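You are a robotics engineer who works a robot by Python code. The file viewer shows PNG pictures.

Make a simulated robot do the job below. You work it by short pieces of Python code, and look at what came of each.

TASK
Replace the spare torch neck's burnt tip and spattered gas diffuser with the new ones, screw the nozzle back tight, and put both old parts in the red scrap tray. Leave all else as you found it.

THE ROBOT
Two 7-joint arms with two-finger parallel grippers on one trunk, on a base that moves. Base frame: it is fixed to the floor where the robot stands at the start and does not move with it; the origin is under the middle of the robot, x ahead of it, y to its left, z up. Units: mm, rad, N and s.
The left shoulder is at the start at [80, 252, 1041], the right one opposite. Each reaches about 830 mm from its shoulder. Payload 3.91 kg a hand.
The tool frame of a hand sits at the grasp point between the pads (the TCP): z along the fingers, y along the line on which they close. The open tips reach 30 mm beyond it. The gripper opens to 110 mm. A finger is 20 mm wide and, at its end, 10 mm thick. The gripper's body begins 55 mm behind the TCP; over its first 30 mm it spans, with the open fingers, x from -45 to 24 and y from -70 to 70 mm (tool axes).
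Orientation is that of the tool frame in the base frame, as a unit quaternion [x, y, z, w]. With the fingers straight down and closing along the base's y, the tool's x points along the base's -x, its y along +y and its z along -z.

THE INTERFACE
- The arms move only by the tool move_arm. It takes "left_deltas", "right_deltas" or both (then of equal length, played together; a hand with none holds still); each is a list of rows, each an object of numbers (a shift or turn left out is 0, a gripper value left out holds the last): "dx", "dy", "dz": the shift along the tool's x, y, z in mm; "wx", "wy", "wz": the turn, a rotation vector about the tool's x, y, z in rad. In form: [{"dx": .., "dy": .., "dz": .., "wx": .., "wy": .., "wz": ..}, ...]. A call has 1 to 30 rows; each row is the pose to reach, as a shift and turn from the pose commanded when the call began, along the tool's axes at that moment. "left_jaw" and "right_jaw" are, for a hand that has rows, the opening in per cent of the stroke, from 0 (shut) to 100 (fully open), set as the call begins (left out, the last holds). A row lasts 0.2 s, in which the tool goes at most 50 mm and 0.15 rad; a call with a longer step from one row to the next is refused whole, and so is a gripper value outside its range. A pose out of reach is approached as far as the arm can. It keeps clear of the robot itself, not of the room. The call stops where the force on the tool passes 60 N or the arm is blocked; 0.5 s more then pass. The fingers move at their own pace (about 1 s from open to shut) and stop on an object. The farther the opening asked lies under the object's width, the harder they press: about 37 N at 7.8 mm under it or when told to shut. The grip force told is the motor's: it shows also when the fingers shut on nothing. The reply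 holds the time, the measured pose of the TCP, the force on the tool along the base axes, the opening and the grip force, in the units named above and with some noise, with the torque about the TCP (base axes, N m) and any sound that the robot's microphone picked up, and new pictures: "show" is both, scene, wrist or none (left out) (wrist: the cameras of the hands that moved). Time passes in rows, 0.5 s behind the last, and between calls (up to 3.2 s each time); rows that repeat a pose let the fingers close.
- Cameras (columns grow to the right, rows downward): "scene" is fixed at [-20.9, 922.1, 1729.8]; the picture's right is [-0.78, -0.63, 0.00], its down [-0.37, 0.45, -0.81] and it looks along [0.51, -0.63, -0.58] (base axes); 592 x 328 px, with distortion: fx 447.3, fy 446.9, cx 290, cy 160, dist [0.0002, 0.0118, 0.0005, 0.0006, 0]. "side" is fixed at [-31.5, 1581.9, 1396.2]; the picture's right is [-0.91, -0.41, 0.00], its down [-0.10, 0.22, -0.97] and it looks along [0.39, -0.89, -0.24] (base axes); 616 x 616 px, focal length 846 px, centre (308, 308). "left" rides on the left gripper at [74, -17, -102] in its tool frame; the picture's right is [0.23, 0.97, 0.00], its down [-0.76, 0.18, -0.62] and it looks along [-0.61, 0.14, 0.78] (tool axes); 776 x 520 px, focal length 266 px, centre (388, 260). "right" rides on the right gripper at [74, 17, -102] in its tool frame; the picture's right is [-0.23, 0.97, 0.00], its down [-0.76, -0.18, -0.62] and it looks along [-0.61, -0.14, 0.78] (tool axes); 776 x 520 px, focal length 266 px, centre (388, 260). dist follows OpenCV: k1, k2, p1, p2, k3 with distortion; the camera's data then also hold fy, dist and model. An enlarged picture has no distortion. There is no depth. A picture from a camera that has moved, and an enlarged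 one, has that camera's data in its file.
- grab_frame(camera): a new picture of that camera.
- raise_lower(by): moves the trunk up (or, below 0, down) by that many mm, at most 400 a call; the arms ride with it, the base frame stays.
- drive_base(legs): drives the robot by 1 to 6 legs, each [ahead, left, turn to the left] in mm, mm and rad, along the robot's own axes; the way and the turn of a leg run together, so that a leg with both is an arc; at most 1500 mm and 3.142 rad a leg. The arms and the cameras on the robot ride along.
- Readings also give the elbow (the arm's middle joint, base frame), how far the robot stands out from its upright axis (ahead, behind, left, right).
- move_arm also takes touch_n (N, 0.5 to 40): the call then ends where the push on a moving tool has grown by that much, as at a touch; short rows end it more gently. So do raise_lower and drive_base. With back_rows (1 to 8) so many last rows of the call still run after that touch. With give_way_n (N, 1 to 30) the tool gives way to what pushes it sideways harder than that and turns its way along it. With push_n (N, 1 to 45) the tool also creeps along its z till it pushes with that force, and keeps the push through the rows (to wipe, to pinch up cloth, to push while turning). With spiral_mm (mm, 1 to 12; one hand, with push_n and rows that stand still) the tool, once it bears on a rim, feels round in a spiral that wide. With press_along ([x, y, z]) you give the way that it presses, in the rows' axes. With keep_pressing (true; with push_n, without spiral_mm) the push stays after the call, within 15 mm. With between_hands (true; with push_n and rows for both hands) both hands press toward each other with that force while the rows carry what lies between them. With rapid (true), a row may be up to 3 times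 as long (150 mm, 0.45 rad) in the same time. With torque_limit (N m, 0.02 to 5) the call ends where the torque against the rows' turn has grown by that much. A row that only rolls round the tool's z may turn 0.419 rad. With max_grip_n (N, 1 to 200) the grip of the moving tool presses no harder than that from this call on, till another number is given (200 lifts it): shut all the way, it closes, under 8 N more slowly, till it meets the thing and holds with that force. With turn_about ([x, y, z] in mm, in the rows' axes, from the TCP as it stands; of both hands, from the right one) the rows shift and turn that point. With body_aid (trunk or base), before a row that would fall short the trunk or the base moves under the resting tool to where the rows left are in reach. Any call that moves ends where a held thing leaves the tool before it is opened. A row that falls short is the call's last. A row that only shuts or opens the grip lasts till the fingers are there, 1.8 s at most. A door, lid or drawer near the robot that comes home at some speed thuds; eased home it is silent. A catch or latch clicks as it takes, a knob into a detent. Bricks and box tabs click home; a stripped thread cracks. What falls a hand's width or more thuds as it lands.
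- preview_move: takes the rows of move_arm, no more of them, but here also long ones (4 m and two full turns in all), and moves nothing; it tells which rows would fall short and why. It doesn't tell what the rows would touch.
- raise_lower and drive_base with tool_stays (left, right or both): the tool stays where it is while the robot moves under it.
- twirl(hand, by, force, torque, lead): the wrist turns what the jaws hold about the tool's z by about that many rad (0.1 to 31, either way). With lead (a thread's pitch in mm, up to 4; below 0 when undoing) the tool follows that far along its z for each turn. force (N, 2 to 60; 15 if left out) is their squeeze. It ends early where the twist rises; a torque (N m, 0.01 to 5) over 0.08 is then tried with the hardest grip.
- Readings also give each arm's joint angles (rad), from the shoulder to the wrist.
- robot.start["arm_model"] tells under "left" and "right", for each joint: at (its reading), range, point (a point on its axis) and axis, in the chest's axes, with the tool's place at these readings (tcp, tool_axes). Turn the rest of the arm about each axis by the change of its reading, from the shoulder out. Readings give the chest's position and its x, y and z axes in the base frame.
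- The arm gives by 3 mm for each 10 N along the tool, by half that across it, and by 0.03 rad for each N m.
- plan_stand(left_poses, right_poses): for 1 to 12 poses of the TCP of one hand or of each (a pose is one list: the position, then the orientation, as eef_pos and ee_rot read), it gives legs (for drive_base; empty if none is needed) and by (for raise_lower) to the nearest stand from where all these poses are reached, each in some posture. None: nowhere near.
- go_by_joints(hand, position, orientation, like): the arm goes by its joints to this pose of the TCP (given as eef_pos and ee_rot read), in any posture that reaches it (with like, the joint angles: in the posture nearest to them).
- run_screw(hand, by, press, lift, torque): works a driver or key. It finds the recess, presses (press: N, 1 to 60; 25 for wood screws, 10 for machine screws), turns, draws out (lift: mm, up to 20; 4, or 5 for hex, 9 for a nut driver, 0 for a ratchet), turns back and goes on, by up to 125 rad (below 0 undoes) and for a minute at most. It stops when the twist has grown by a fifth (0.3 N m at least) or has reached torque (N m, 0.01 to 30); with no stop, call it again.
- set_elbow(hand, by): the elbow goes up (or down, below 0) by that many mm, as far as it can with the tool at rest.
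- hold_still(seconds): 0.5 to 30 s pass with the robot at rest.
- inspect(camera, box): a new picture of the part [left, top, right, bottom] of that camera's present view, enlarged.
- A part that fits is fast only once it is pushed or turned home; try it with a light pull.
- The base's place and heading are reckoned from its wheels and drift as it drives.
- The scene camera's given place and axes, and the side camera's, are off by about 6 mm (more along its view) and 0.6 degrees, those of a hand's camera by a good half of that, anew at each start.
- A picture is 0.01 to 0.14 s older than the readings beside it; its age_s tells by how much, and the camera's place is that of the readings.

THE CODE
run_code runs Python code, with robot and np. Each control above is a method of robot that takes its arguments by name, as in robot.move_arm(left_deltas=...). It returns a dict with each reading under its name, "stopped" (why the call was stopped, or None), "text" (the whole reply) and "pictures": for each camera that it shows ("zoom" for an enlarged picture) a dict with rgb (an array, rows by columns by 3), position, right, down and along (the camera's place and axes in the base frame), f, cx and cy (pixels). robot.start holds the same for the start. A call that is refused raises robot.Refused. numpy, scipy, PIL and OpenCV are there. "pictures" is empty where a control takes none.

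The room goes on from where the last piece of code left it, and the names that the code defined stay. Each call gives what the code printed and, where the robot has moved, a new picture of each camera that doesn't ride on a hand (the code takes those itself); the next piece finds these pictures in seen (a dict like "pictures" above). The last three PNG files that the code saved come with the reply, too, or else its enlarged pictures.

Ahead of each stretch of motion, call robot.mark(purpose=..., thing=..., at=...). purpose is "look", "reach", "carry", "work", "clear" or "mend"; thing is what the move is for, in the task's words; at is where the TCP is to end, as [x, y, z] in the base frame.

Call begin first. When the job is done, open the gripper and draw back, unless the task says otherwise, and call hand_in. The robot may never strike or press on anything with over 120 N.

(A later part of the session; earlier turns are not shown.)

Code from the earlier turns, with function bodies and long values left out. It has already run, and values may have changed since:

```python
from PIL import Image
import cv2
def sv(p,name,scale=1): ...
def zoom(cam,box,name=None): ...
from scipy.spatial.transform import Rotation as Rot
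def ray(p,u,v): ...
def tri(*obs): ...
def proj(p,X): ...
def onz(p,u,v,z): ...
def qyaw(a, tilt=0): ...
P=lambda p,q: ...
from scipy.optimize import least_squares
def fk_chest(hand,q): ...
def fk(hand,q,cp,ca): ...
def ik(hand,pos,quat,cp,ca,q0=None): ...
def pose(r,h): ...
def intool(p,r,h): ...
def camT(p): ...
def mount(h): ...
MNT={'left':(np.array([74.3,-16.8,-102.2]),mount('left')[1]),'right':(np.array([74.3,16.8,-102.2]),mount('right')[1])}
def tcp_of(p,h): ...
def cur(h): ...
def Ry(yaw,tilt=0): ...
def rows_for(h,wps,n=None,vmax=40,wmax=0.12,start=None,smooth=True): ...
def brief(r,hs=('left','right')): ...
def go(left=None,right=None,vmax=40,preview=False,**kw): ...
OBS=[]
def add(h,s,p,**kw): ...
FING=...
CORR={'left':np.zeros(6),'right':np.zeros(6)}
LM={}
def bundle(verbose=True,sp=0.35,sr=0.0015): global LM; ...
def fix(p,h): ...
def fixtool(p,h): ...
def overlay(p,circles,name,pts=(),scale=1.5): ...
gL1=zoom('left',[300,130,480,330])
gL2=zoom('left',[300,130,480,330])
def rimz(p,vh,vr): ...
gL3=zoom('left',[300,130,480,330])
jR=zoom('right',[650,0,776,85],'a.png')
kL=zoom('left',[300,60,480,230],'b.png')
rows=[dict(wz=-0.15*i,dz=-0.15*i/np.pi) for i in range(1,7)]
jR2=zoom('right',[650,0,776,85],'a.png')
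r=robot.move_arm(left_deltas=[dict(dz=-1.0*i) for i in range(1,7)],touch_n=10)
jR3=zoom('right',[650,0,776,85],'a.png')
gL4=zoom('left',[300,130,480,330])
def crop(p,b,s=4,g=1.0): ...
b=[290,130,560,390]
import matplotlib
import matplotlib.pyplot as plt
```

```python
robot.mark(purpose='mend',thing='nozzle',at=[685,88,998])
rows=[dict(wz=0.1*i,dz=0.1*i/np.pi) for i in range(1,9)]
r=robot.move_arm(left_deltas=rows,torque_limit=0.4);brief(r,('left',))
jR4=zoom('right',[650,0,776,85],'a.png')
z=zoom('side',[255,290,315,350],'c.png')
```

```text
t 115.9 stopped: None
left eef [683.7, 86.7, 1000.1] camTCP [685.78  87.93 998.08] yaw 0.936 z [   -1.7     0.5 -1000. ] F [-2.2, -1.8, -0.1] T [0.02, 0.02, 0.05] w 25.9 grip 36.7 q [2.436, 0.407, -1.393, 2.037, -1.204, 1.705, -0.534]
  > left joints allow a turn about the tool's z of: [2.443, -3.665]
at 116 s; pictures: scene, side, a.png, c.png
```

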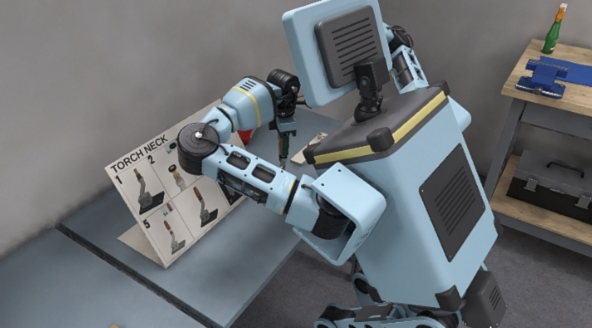

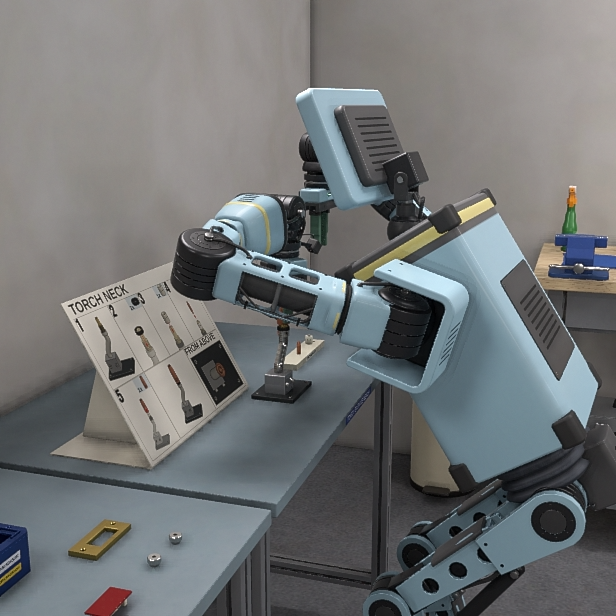

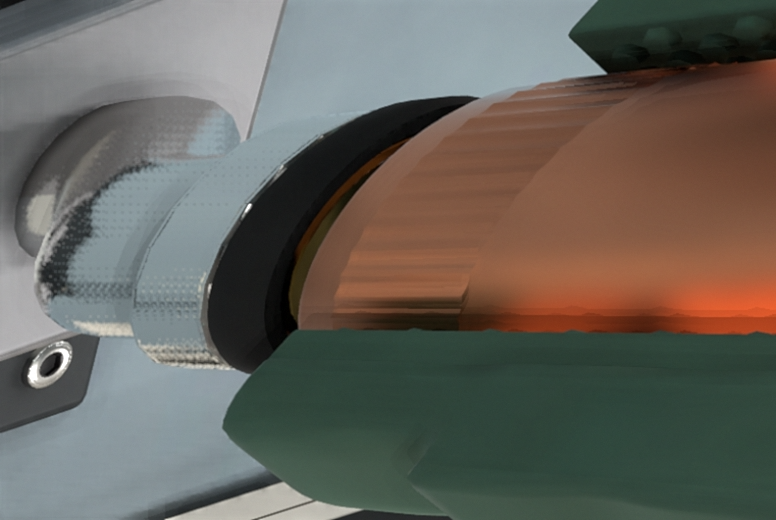

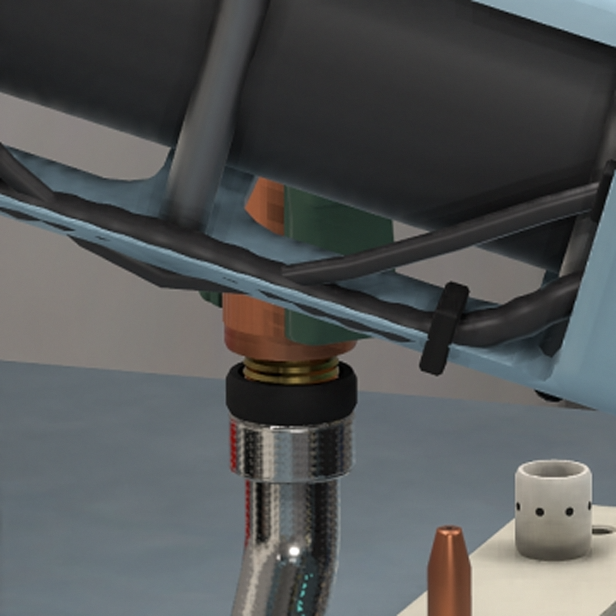

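```python
robot.mark(purpose='work',thing='nozzle',at=[685,88,1002])
rows=[dict(wz=-0.1*i,dz=-0.1*i/np.pi-min(3.0,1.0*i)) for i in range(1,15)]
r=robot.move_arm(left_deltas=rows,torque_limit=0.6);brief(r,('left',))
jR5=zoom('right',[650,0,776,85],'a.png')
z=zoom('side',[255,290,315,350],'c.png')
```

```text
t 119.0 stopped: None
left eef [685.1, 87.1, 1001.7] camTCP [ 685.33   88.95 1002.2 ] yaw 2.342 z [   -2.1    -0.9 -1000. ] F [0.2, -0.9, -0.9] T [-0.02, 0.0, -0.01] w 25.9 grip 37.4 q [2.606, 0.422, -1.562, 2.03, -1.114, 1.562, 0.801]
  > left joints allow a turn about the tool's z of: [3.84, -2.269]
at 119 s; pictures: scene, side, a.png, c.png
```

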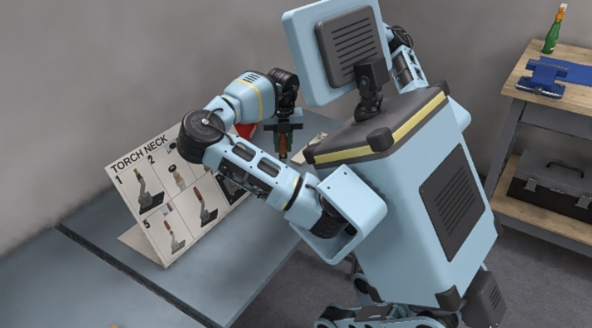

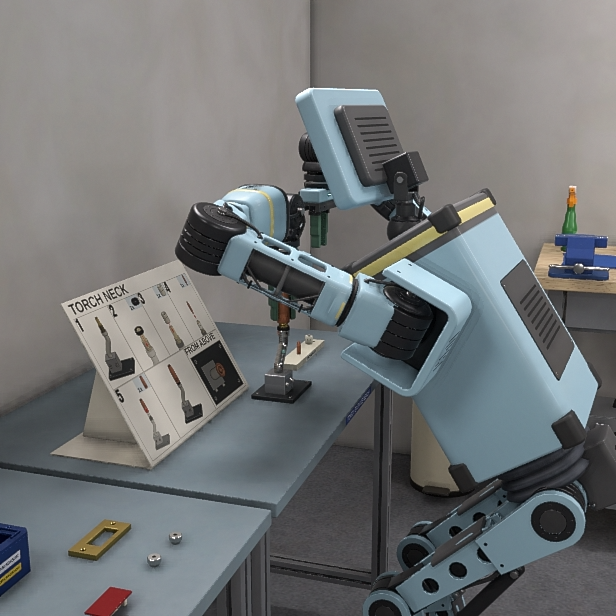

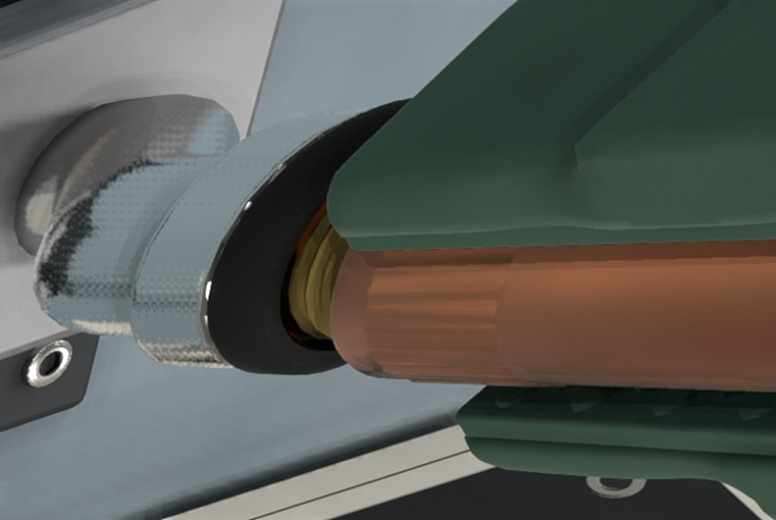

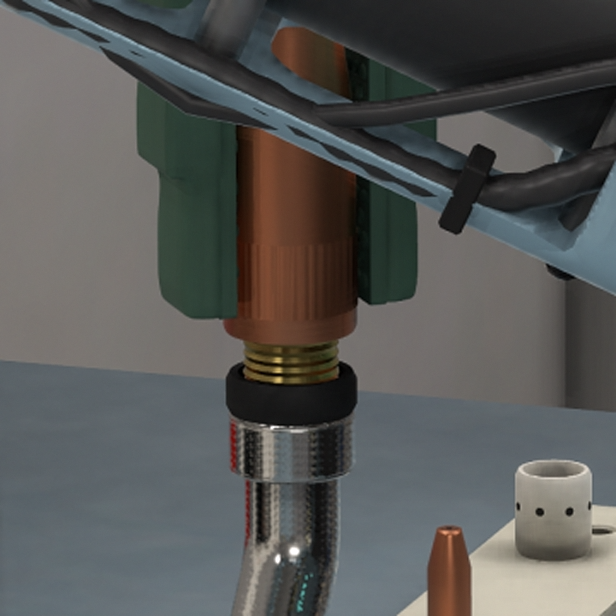

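```python
gL5=zoom('left',[300,130,480,330]);kL5=zoom('left',[250,40,530,230]);rOff=r
robot.mark(purpose='carry',thing='nozzle',at=[685,88,1072])
rows=[dict(dz=-5.0*i) for i in range(1,15)]
r=robot.move_arm(left_deltas=rows,touch_n=12);brief(r,('left',));rUp=r
gL6=zoom('left',[300,130,480,330]);kL6=zoom('left',[250,40,530,230])
overlay(fixtool(gL6,'left'),[([0,0,-31.5],9.7),([0,0,36],13)],'a.png')
jR6=zoom('right',[650,0,776,85],'b.png')
z=zoom('side',[245,265,325,345],'c.png')
```

```text
t 122.3 stopped: None
left eef [684.4, 87.4, 1073.0] camTCP [ 685.02   87.75 1071.16] yaw 2.340 z [   -1.3    -0.5 -1000. ] F [0.1, 0.2, 0.0] T [-0.01, -0.01, 0.0] w 25.9 grip 37.1 q [2.709, 0.405, -1.484, 1.901, -0.983, 1.679, 0.742]
  > left joints allow a turn about the tool's z of: [3.84, -2.269]
at 122 s; pictures: scene, side, a.png, b.png, c.png
```

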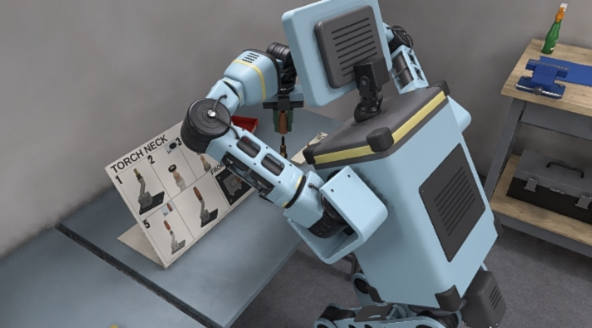

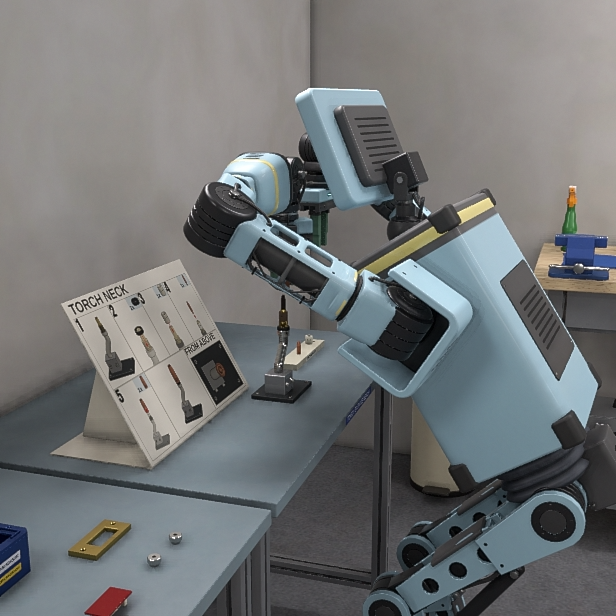

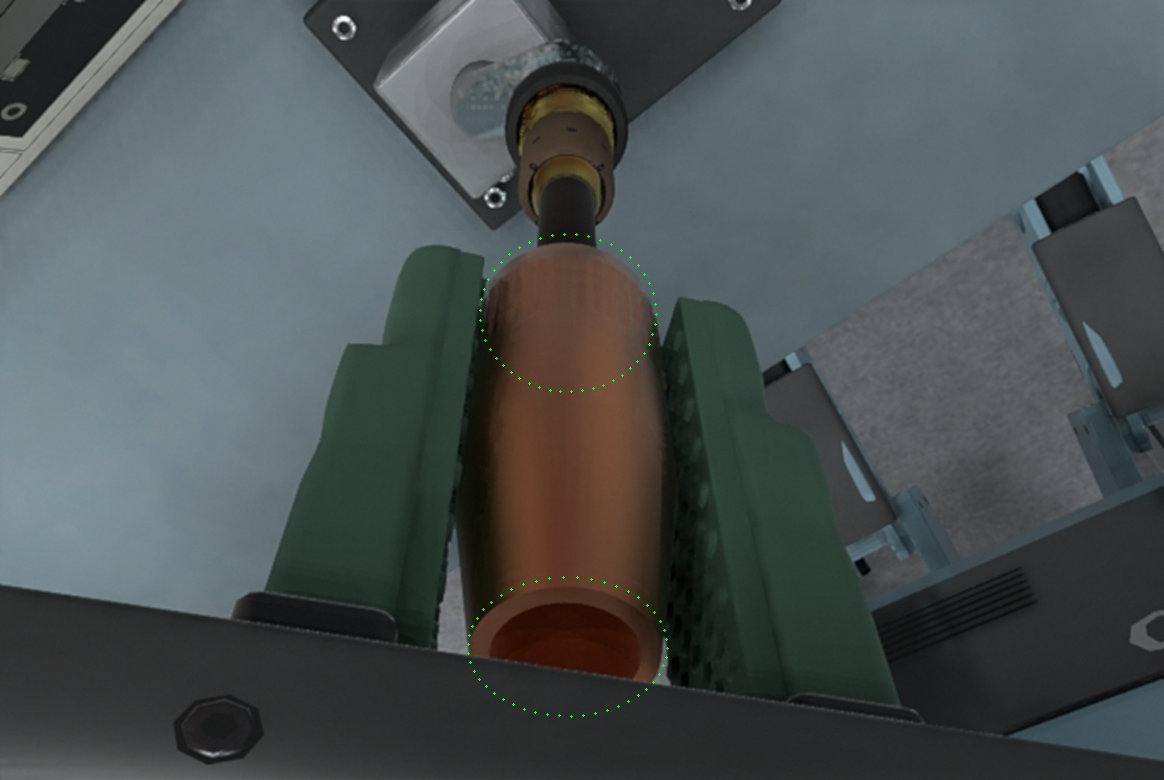

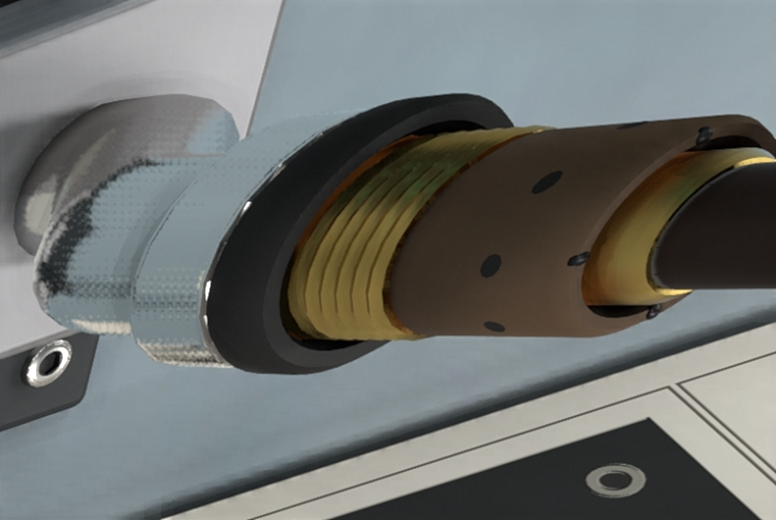

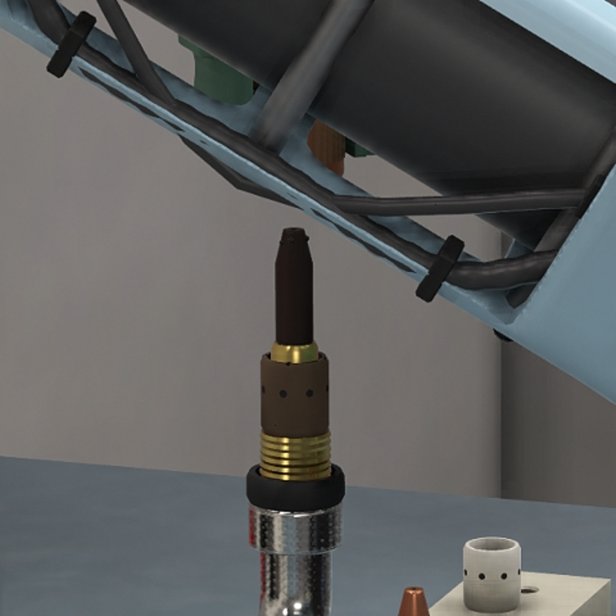

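```python
WL=[([680,320,1078],Ry(3.55))];WR=[([690,40,1085],Ry(-1.5)),([684.9,88.4,1066],Ry(-2.0))]
go(left=WL,right=WR,preview=True)
robot.mark(purpose='reach',thing='burnt tip',at=[685,88,1066])
r=go(left=WL,right=WR,right_jaw=22)
print(r['left_elbow'],r['right_elbow'])
Lx=robot.grab_frame(camera='left')['pictures']['left']; sv(Lx,'a.png',1.5)
Rx=robot.grab_frame(camera='right')['pictures']['right']; sv(Rx,'b.png',1.5)
mR=zoom('right',[290,55,490,250],'c.png')
```

```text
19 every row is in reach
t 126.7 stopped: None
left eef [681.2, 319.1, 1080.4] camTCP [ 681.39  320.85 1079.63] yaw -2.738 z [   -1.8     1.8 -1000. ] F [-0.9, -0.7, -1.1] T [0.03, 0.0, -0.01] w 25.9 grip 36.9 q [2.777, 1.068, -1.534, 2.084, -0.998, 1.915, 1.518]
right eef [682.7, 87.9, 1065.0] camTCP [ 683.62   87.27 1066.02] yaw -1.996 z [   -3.9     1.  -1000. ] F [-0.8, 0.0, -0.1] T [-0.04, -0.01, 0.01] w 24.0 grip 0.0 q [2.73, 0.094, -1.524, 1.66, -0.99, 1.613, 0.456]
  > left joints allow a turn about the tool's z of: [4.538, -1.396]
  > right joints allow a turn about the tool's z of: [2.618, -3.491]
[533.2, 560.2, 1153.0] [665.1, -217.1, 1224.1]
at 127 s; pictures: scene, side, a.png, b.png, c.png
```

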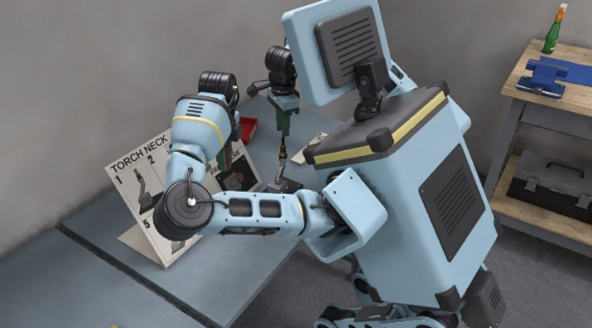

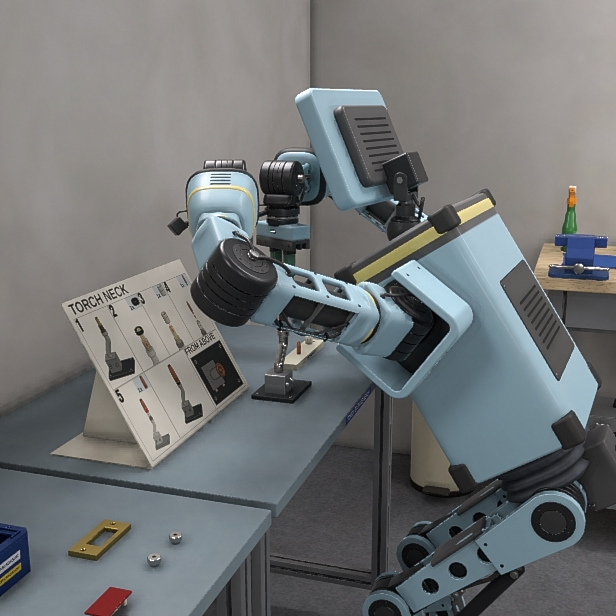

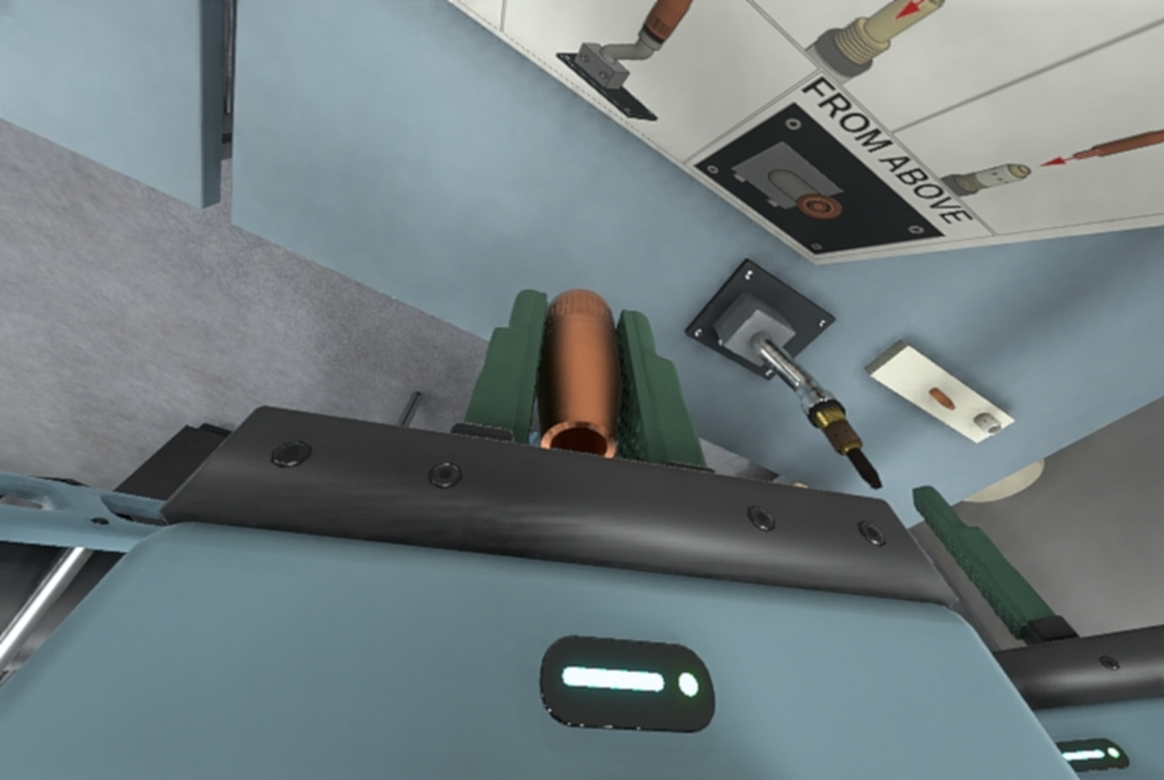

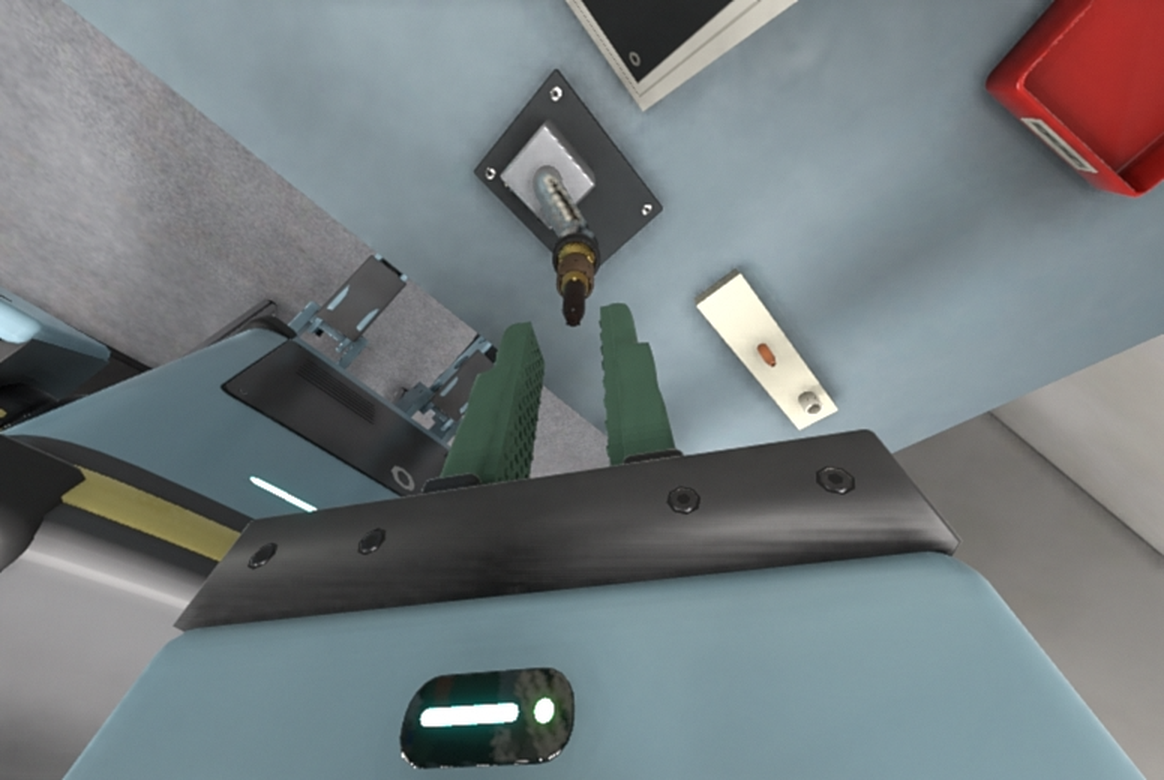

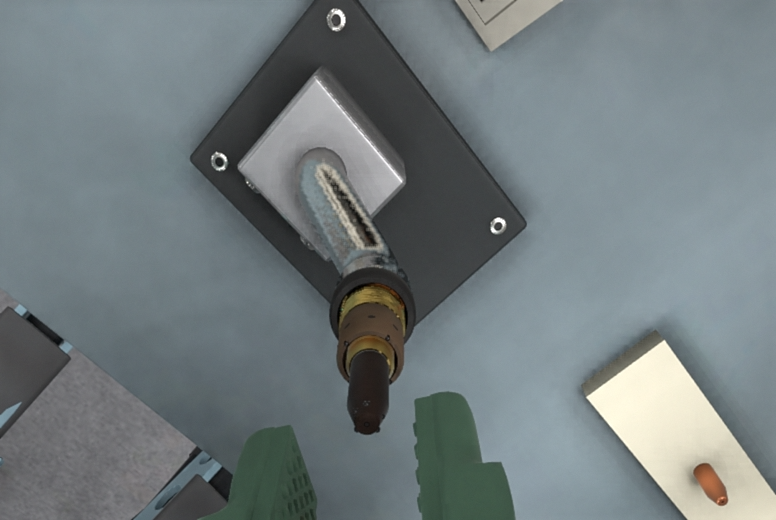

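```python
nR=zoom('right',[335,160,435,240]);sv(dict(rgb=(255*(np.asarray(nR['rgb'])/255.)**0.6)),'a.png')
oR=zoom('right',[450,170,580,295],'b.png')
pR_=zoom('right',[640,0,776,140],'c.png')
print(proj(fix(nR,'right'),LM['otip']))
for n in ('ntip','ndif','bFL','bNL','bFR','bNR'): print(n,proj(fix(oR,'right'),LM[n]))
```

```text
[370.8  325.22]
ntip [391.07 297.38]
ndif [504.88 422.34]
bFL [300.45  44.53]
bNL [178.23 133.47]
bFR [570.37 424.09]
bNR [462.91 479.58]
at 127 s; pictures: a.png, b.png, c.png
```

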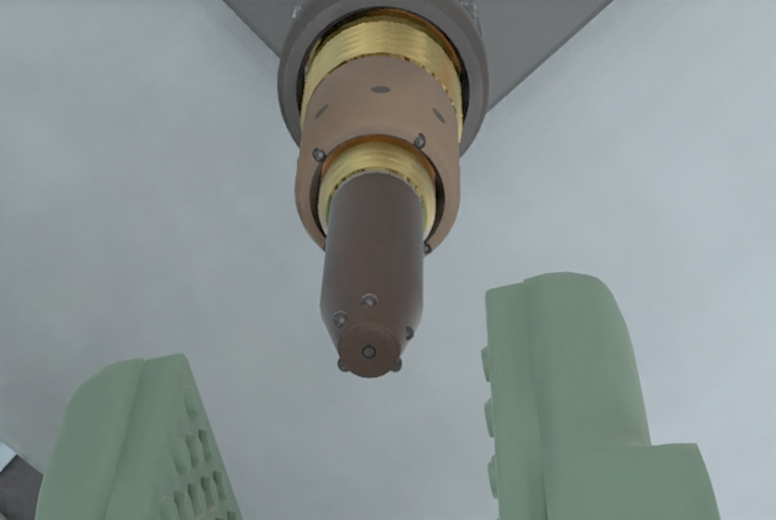

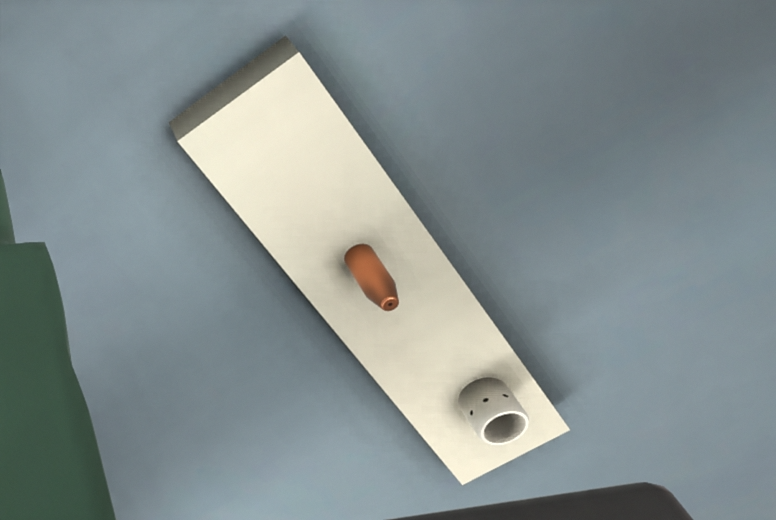

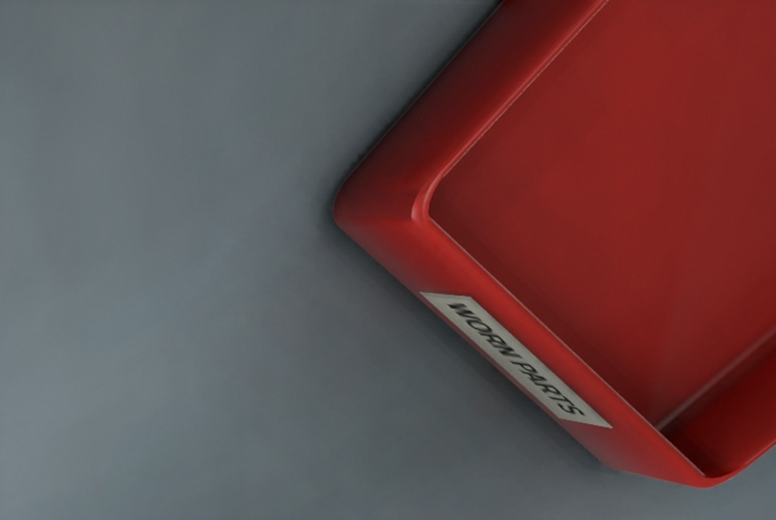

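```python
add('right',1,mR,sFL=(336,19),sNL=(219,161),sFR=(498,226))
add('right',1,nR,otip=(369,352))
add('right',1,oR,ntip=(390,304),ndif=(505,428),bFL=(300,52),bNL=(178,141),bFR=(570,430),bNR=(463,485))
add('left',1,kL,sFR=(243,127),sNR=(488,104),sFL=(293,443),sNL=(486,429),pR=(137,415))
FING+=[('right',nR,1,-1,24.1,185,353),('right',nR,1,1,24.1,485,291)]
OFF={'left':np.zeros(3),'right':np.zeros(3)}
def bundle(verbose=True,sp=0.5,sr=0.002,so=2.0):
    global LM,VIEW
    names=sorted({o[3] for o in OBS});key=lambda o:(o[0],)+tuple(np.round(o[2]['position'],1))
    views=sorted({key(o) for o in OBS});vi={v:i for i,v in enumerate(views)};ni={n:i for i,n in enumerate(names)}
    X0=np.array([tri(*[(o[2],o[4],o[5]) for o in OBS if o[3]==n])[0] for n in names])
    nb=12+3+2+3;nv=6*len(views)
    pre=[(o[0],o[1],camT(o[2]),vi[key(o)],ni[o[3]],np.array([(o[4]-o[2]['cx'])/o[2]['f'],(o[5]-o[2]['cy'])/o[2]['f']])) for o in OBS]
    def f(x):
        co={'left':x[:6],'right':x[6:12]};cR_={h:Rot.from_rotvec(co[h][3:]).as_matrix() for h in co}
        dr=x[12:15];V=x[nb:nb+nv].reshape(-1,6);VR=Rot.from_rotvec(V[:,3:]).as_matrix();X=x[nb+nv:].reshape(-1,3);e=[]
        Rd=Rot.from_rotvec([0,0,dr[2]]).as_matrix()
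        for h,s,(c,C),v,n,uv in pre:
            c2=c+C@co[h][:3]+V[v,:3]+(x[17:20] if h=='right' else 0);C2=VR[v]@C@cR_[h]
            if s==0: c2=Rd@c2+[dr[0],dr[1],0];C2=Rd@C2
            d=C2.T@(X[n]-c2);e+=list((d[:2]/d[2]-uv)/0.0007)
        for h,p,sx,sy,w,u,v in FING:
            mt,mR_=MNT[h];Xf=np.array([sx*(9.8+x[15]),sy*(w/2+1+x[16]),30])
            d=(mR_@cR_[h]).T@(Xf-mt-mR_@co[h][:3]);e+=list((d[:2]/d[2]-[(u-p['cx'])/p['f'],(v-p['cy'])/p['f']])/0.0011)
        for h in co: e+=list(co[h][:3]/3)+list(co[h][3:]/0.006)
        e+=[dr[0]/8,dr[1]/8,dr[2]/0.01,x[15]/0.5,x[16]/0.7]+list(x[17:20]/so)
        return np.r_[e,(V[:,:3]/sp).ravel(),(V[:,3:]/sr).ravel()]
    s=least_squares(f,np.r_[np.zeros(nb+nv),X0.ravel()],x_scale='jac');x=s.x
    CORR['left']=x[:6];CORR['right']=x[6:12];LM=dict(zip(names,x[nb+nv:].reshape(-1,3)));OFF['right']=x[17:20]
    VIEW=dict(zip(views,x[nb:nb+nv].reshape(-1,6)))
    sd=np.sqrt(np.diag(np.linalg.inv(s.jac.T@s.jac)))
    if verbose:
        print('cost',2*s.cost,'n',len(s.fun)-len(x))
        for h in CORR: print(h,CORR[h][:3],CORR[h][3:]*1000)
        print('drift',x[12:14],x[14]*1000,'finger',x[15:17],'off',x[17:20],sd[17:20])
        for n in names: print(n,LM[n],sd[nb+nv+3*ni[n]:][:3])
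        for v,V in VIEW.items(): print(v[0],np.array(v[1:]),V[:3],V[3:]*1000)
        e=s.fun[:2*len(OBS)].reshape(-1,2)
        print('big',[(o[0],o[3],np.round(k,1).tolist()) for o,k in zip(OBS,e) if np.abs(k).max()>2]);print('fing',s.fun[2*len(OBS):][:2*len(FING)])
def fix(p,h):
    c,C=camT(p);C2=C@Rot.from_rotvec(CORR[h][3:]).as_matrix();c2=c+C@CORR[h][:3]+OFF[h]
    V=VIEW.get((h,)+tuple(np.round(p['position'],1)))
    if V is not None: c2=c2+V[:3];C2=Rot.from_rotvec(V[3:]).as_matrix()@C2
    return dict(p,position=c2,right=C2[:,0],down=C2[:,1],along=C2[:,2])
def truetcp(p,h):
    c,C=camT(fix(p,h));ct,Ct=camT(fixtool(p,h));Rm=C@Ct.T;return c-Rm@ct,Rm
bundle()
t,Rm=truetcp(nR,'right');print(t,Rm[:,2]*1000,Rm.T@(LM['otip']-t))
```

```text
cost 65.6641332396621 n 157
left [0.09 1.25 1.42] [-2.93  2.14  4.36]
right [ 4.8  -1.96  1.23] [ 5.05 -0.35 -6.53]
drift [4.62 0.68] -0.3924841986665021 finger [-0.12 -0.2 ] off [ 0.46  1.16 -0.97] [0.47 0.49 0.53]
bFL [760.2  -38.96 834.51] [0.44 0.45 0.78]
bFR [ 781.39 -246.77  834.64] [0.64 0.88 0.93]
bNL [716.53 -43.32 834.44] [0.41 0.44 0.77]
bNR [ 737.89 -251.29  834.81] [0.6  0.88 0.94]
hole [ 757.39 -229.45  834.55] [0.7  0.86 1.28]
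ndif [ 759.71 -207.98  854.54] [0.57 0.75 0.84]
ntip [ 746.49 -120.61  864.14] [0.47 0.55 0.74]
otip [ 685.     88.6  1022.52] [0.28 0.26 0.4 ]
pL [752.79 249.69 844.94] [0.64 1.   1.48]
pR [764.12 135.66 845.57] [0.41 0.38 0.78]
rim [ 684.57   88.49 1024.19] [0.29 0.27 0.41]
sFL [713.71 151.79 831.33] [0.36 0.36 0.78]
sFR [723.77  52.51 831.62] [0.37 0.35 0.75]
sNL [644.07 144.67 831.43] [0.36 0.35 0.76]
sNR [654.3   45.26 831.64] [0.36 0.35 0.74]
left [ 296.9  205.1 1216. ] [-0.   -0.07  0.02] [-0.47  0.03 -0.56]
left [ 601.9  240.3 1216.1] [-0.34 -0.17 -0.17] [-1.51 -0.43  0.86]
left [ 611.4   68.8 1174.2] [ 0.63  0.42 -0.32] [ 2.89 -0.41  0.54]
left [ 611.8   71.2 1093.9] [-0.12  0.13  0.15] [0.93 0.15 0.98]
left [ 686.8   11.4 1100.6] [-0.24  0.1   0.03] [0.16 0.92 0.02]
left [ 760.   108.6 1096.5] [ 0.05 -0.49  0.35] [-0.8  -0.14 -1.83]
right [ 339.7 -109.5 1264.4] [0.02 0.07 0.09] [ 0.51 -0.82  0.45]
right [ 638.8 -147.7 1213.5] [-0.01 -0.18 -0.48] [-0.24  1.07  0.87]
right [ 647.   -75.4 1263.6] [-0.47  0.13  0.8 ] [-0.6   0.78  1.57]
right [ 730.   147.9 1168.1] [ 0.49  0.05 -0.47] [ 0.62 -0.88 -1.09]
big []
fing [-0.04 -0.08 -0.05  1.    0.71 -0.03 -0.91  0.16 -0.31 -0.38 -0.12 -0.27  0.03 -0.62 -0.24 -0.3  -0.01 -0.48 -0.31  0.66 -0.32 -0.66  0.18  0.41
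 -0.18  0.45  0.83  0.19  0.08 -0.09 -0.14  0.13]
[ 684.6   88.6 1064.5] [  -2.97    1.61 -999.99] [ 0.15  0.5  41.98]
at 127 s; pictures: none, as the robot has not moved
```

```python
robot.mark(purpose='reach',thing='burnt tip',at=[685,88,1026])
rows=[dict(dx=0.15*s,dy=0.5*s,dz=39*s) for s in (0.25,0.6,0.88,1.0)]
r=robot.move_arm(right_deltas=rows,right_jaw=17);brief(r,('right',))
def gam(p,g=0.65): return dict(p,rgb=(255*(np.asarray(p['rgb'])/255.)**g).astype(np.uint8))
qR=zoom('right',[320,170,450,290])
overlay(gam(fixtool(qR,'right')),[([0,0,3],2.7),([0,0,12],5),([0,0,33],5)],'a.png')
qL=zoom('left',[520,240,650,370],'b.png')
```

```text
t 127.8 stopped: None
right eef [684.1, 88.6, 1026.6] camTCP [ 684.22   85.72 1026.59] yaw -1.998 z [   -3.7    -0.3 -1000. ] F [0.7, 0.1, 0.1] T [-0.02, 0.0, 0.0] w 19.5 grip 0.0 q [2.674, 0.101, -1.566, 1.733, -1.049, 1.543, 0.49]
  > right joints allow a turn about the tool's z of: [2.618, -3.665]
at 128 s; pictures: scene, side, a.png, b.png
```

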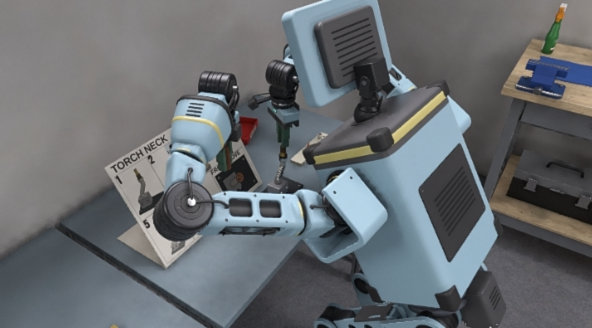

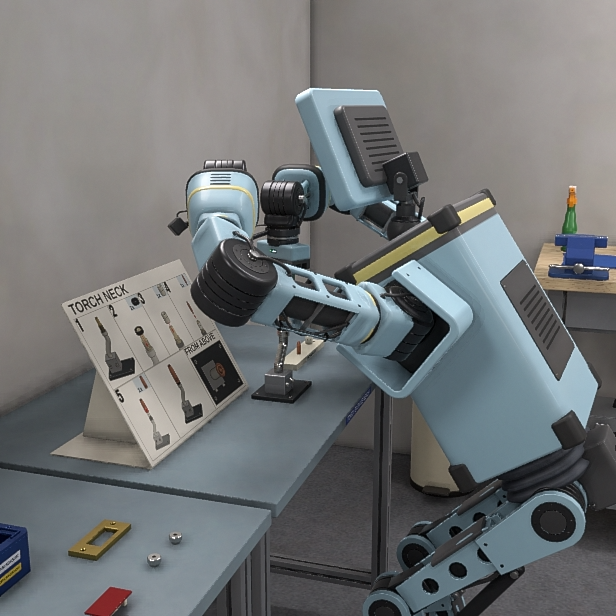

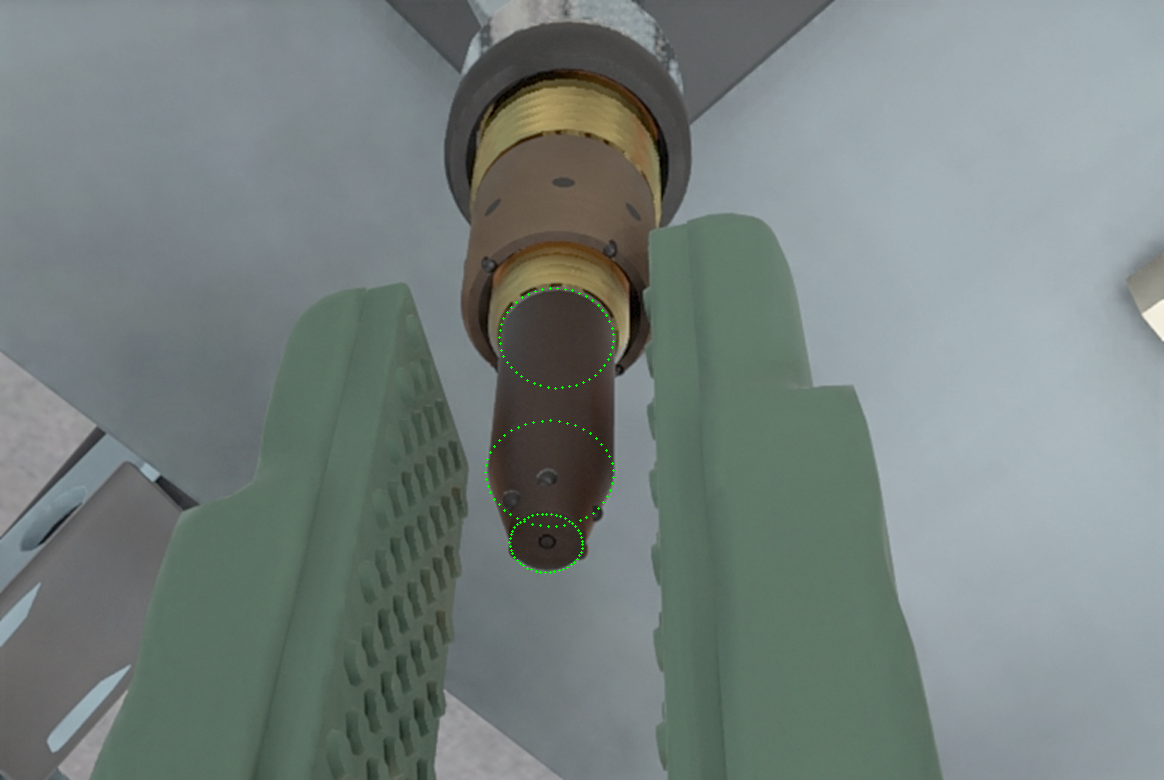

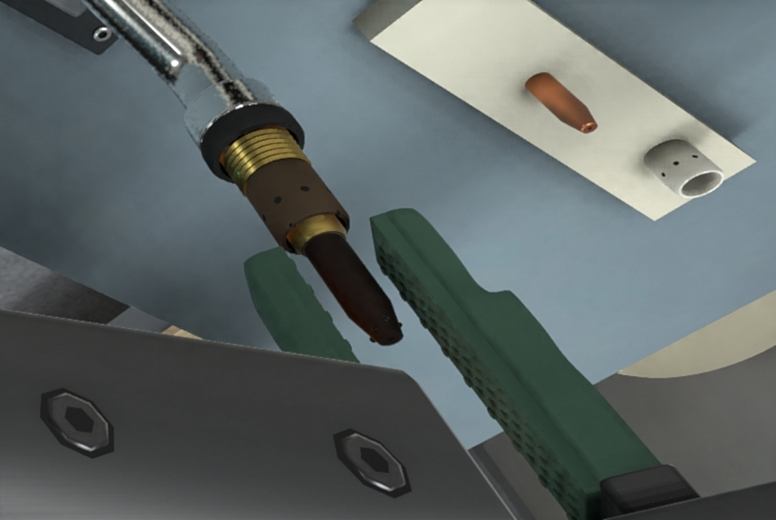

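```python
def roll_rows(ang,dz=0,step=0.4,first=(0.12,0.25),last=(0.2,)):
    s=np.sign(ang);A=abs(ang);mid=A-sum(first)-sum(last);n=max(1,int(np.ceil(mid/step)))
    a=np.cumsum(list(first)+[mid/n]*n+list(last))
    return [dict(wz=float(s*x),dz=float(dz)) for x in a]
robot.mark(purpose='work',thing='burnt tip',at=[685,88,1027])
rows=[{},dict(dz=-1.8)]+roll_rows(-3.1,dz=-1.8)
r=robot.move_arm(right_deltas=rows,right_jaw=0);brief(r,('right',))
qR1=zoom('right',[320,170,450,290])
overlay(gam(fixtool(qR1,'right')),[([0,0,3],2.7),([0,0,33],5)],'a.png')
qL1=zoom('left',[520,240,650,370],'b.png')
```

```text
t 130.9 stopped: None
right eef [683.8, 88.0, 1027.7] camTCP [ 683.78   88.37 1026.88] yaw 1.105 z [   -4.8     0.2 -1000. ] F [-0.4, 0.0, -0.1] T [-0.03, 0.01, -0.01] w 8.7 grip 37.3 q [2.485, 0.079, -1.365, 1.724, -1.199, 1.74, -2.525]
  > right joints allow a turn about the tool's z of: [5.76, -0.524]
at 131 s; pictures: scene, side, a.png, b.png
```

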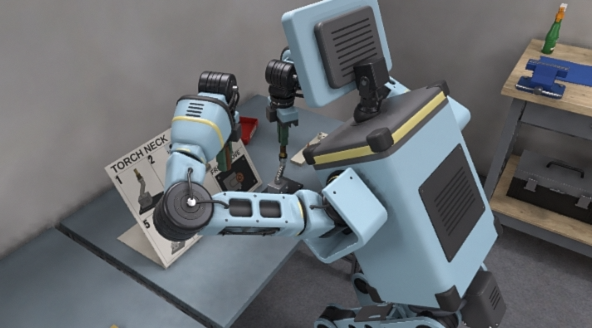

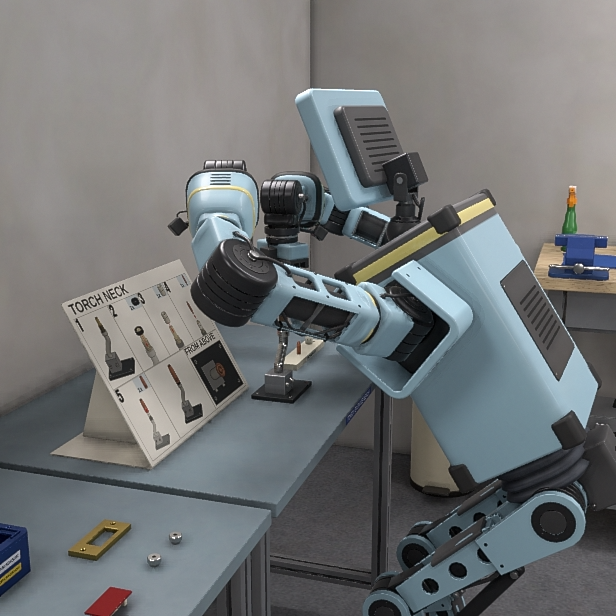

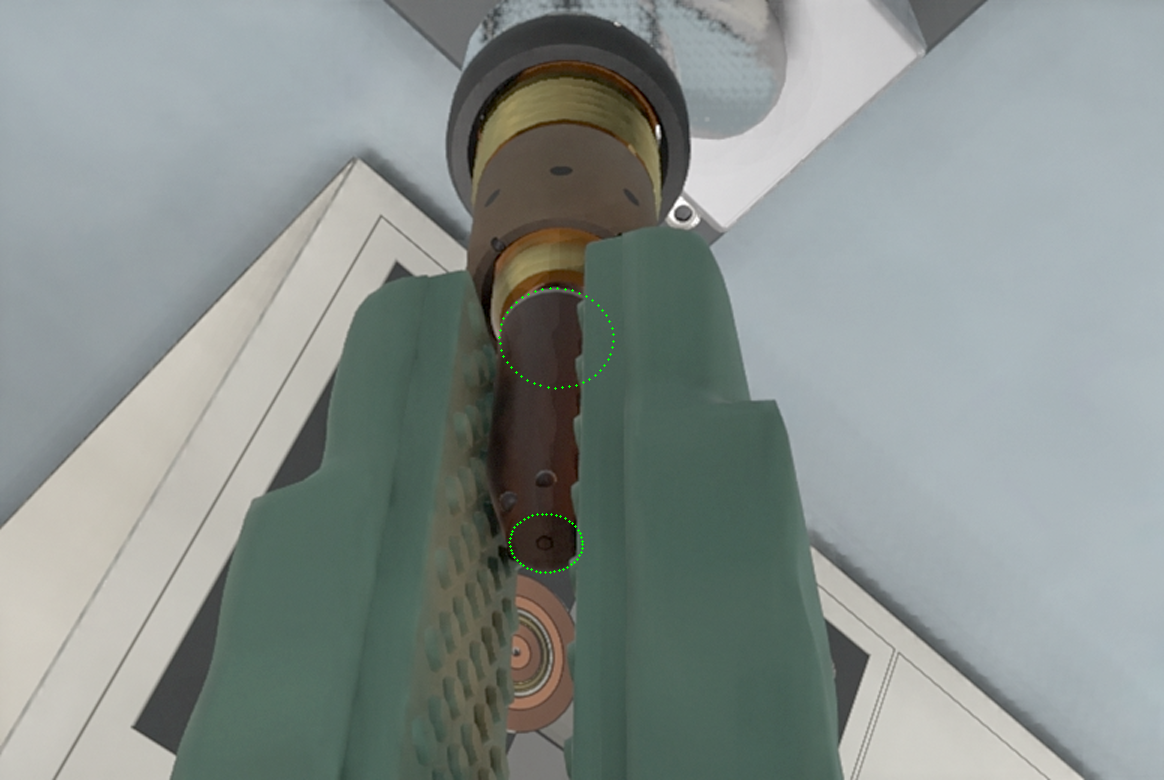

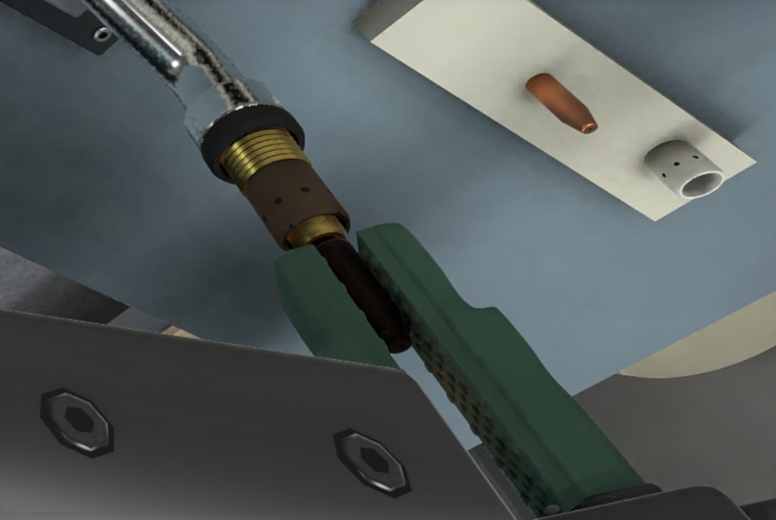

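```python
robot.mark(purpose='carry',thing='burnt tip',at=[685,88,1050])
rows=[dict(dz=-d) for d in (1,2,3.5,5,8,12,17,22)]
r=robot.move_arm(right_deltas=rows,touch_n=6);brief(r,('right',))
qR2=zoom('right',[320,150,450,290])
overlay(gam(fixtool(qR2,'right')),[([0,0,3],2.7),([0,0,33],5)],'a.png')
qL2=zoom('left',[530,260,630,350]);sv(gam(qL2),'b.png')
```

```text
t 132.9 stopped: None
right eef [684.2, 86.7, 1049.6] camTCP [ 686.18   86.26 1048.74] yaw 1.101 z [   -2.2    -0.9 -1000. ] F [-0.1, -0.1, -0.4] T [0.01, -0.03, -0.04] w 8.7 grip 36.7 q [2.513, 0.07, -1.335, 1.684, -1.173, 1.775, -2.536]
  > right joints allow a turn about the tool's z of: [5.76, -0.524]
at 133 s; pictures: scene, side, a.png, b.png
```

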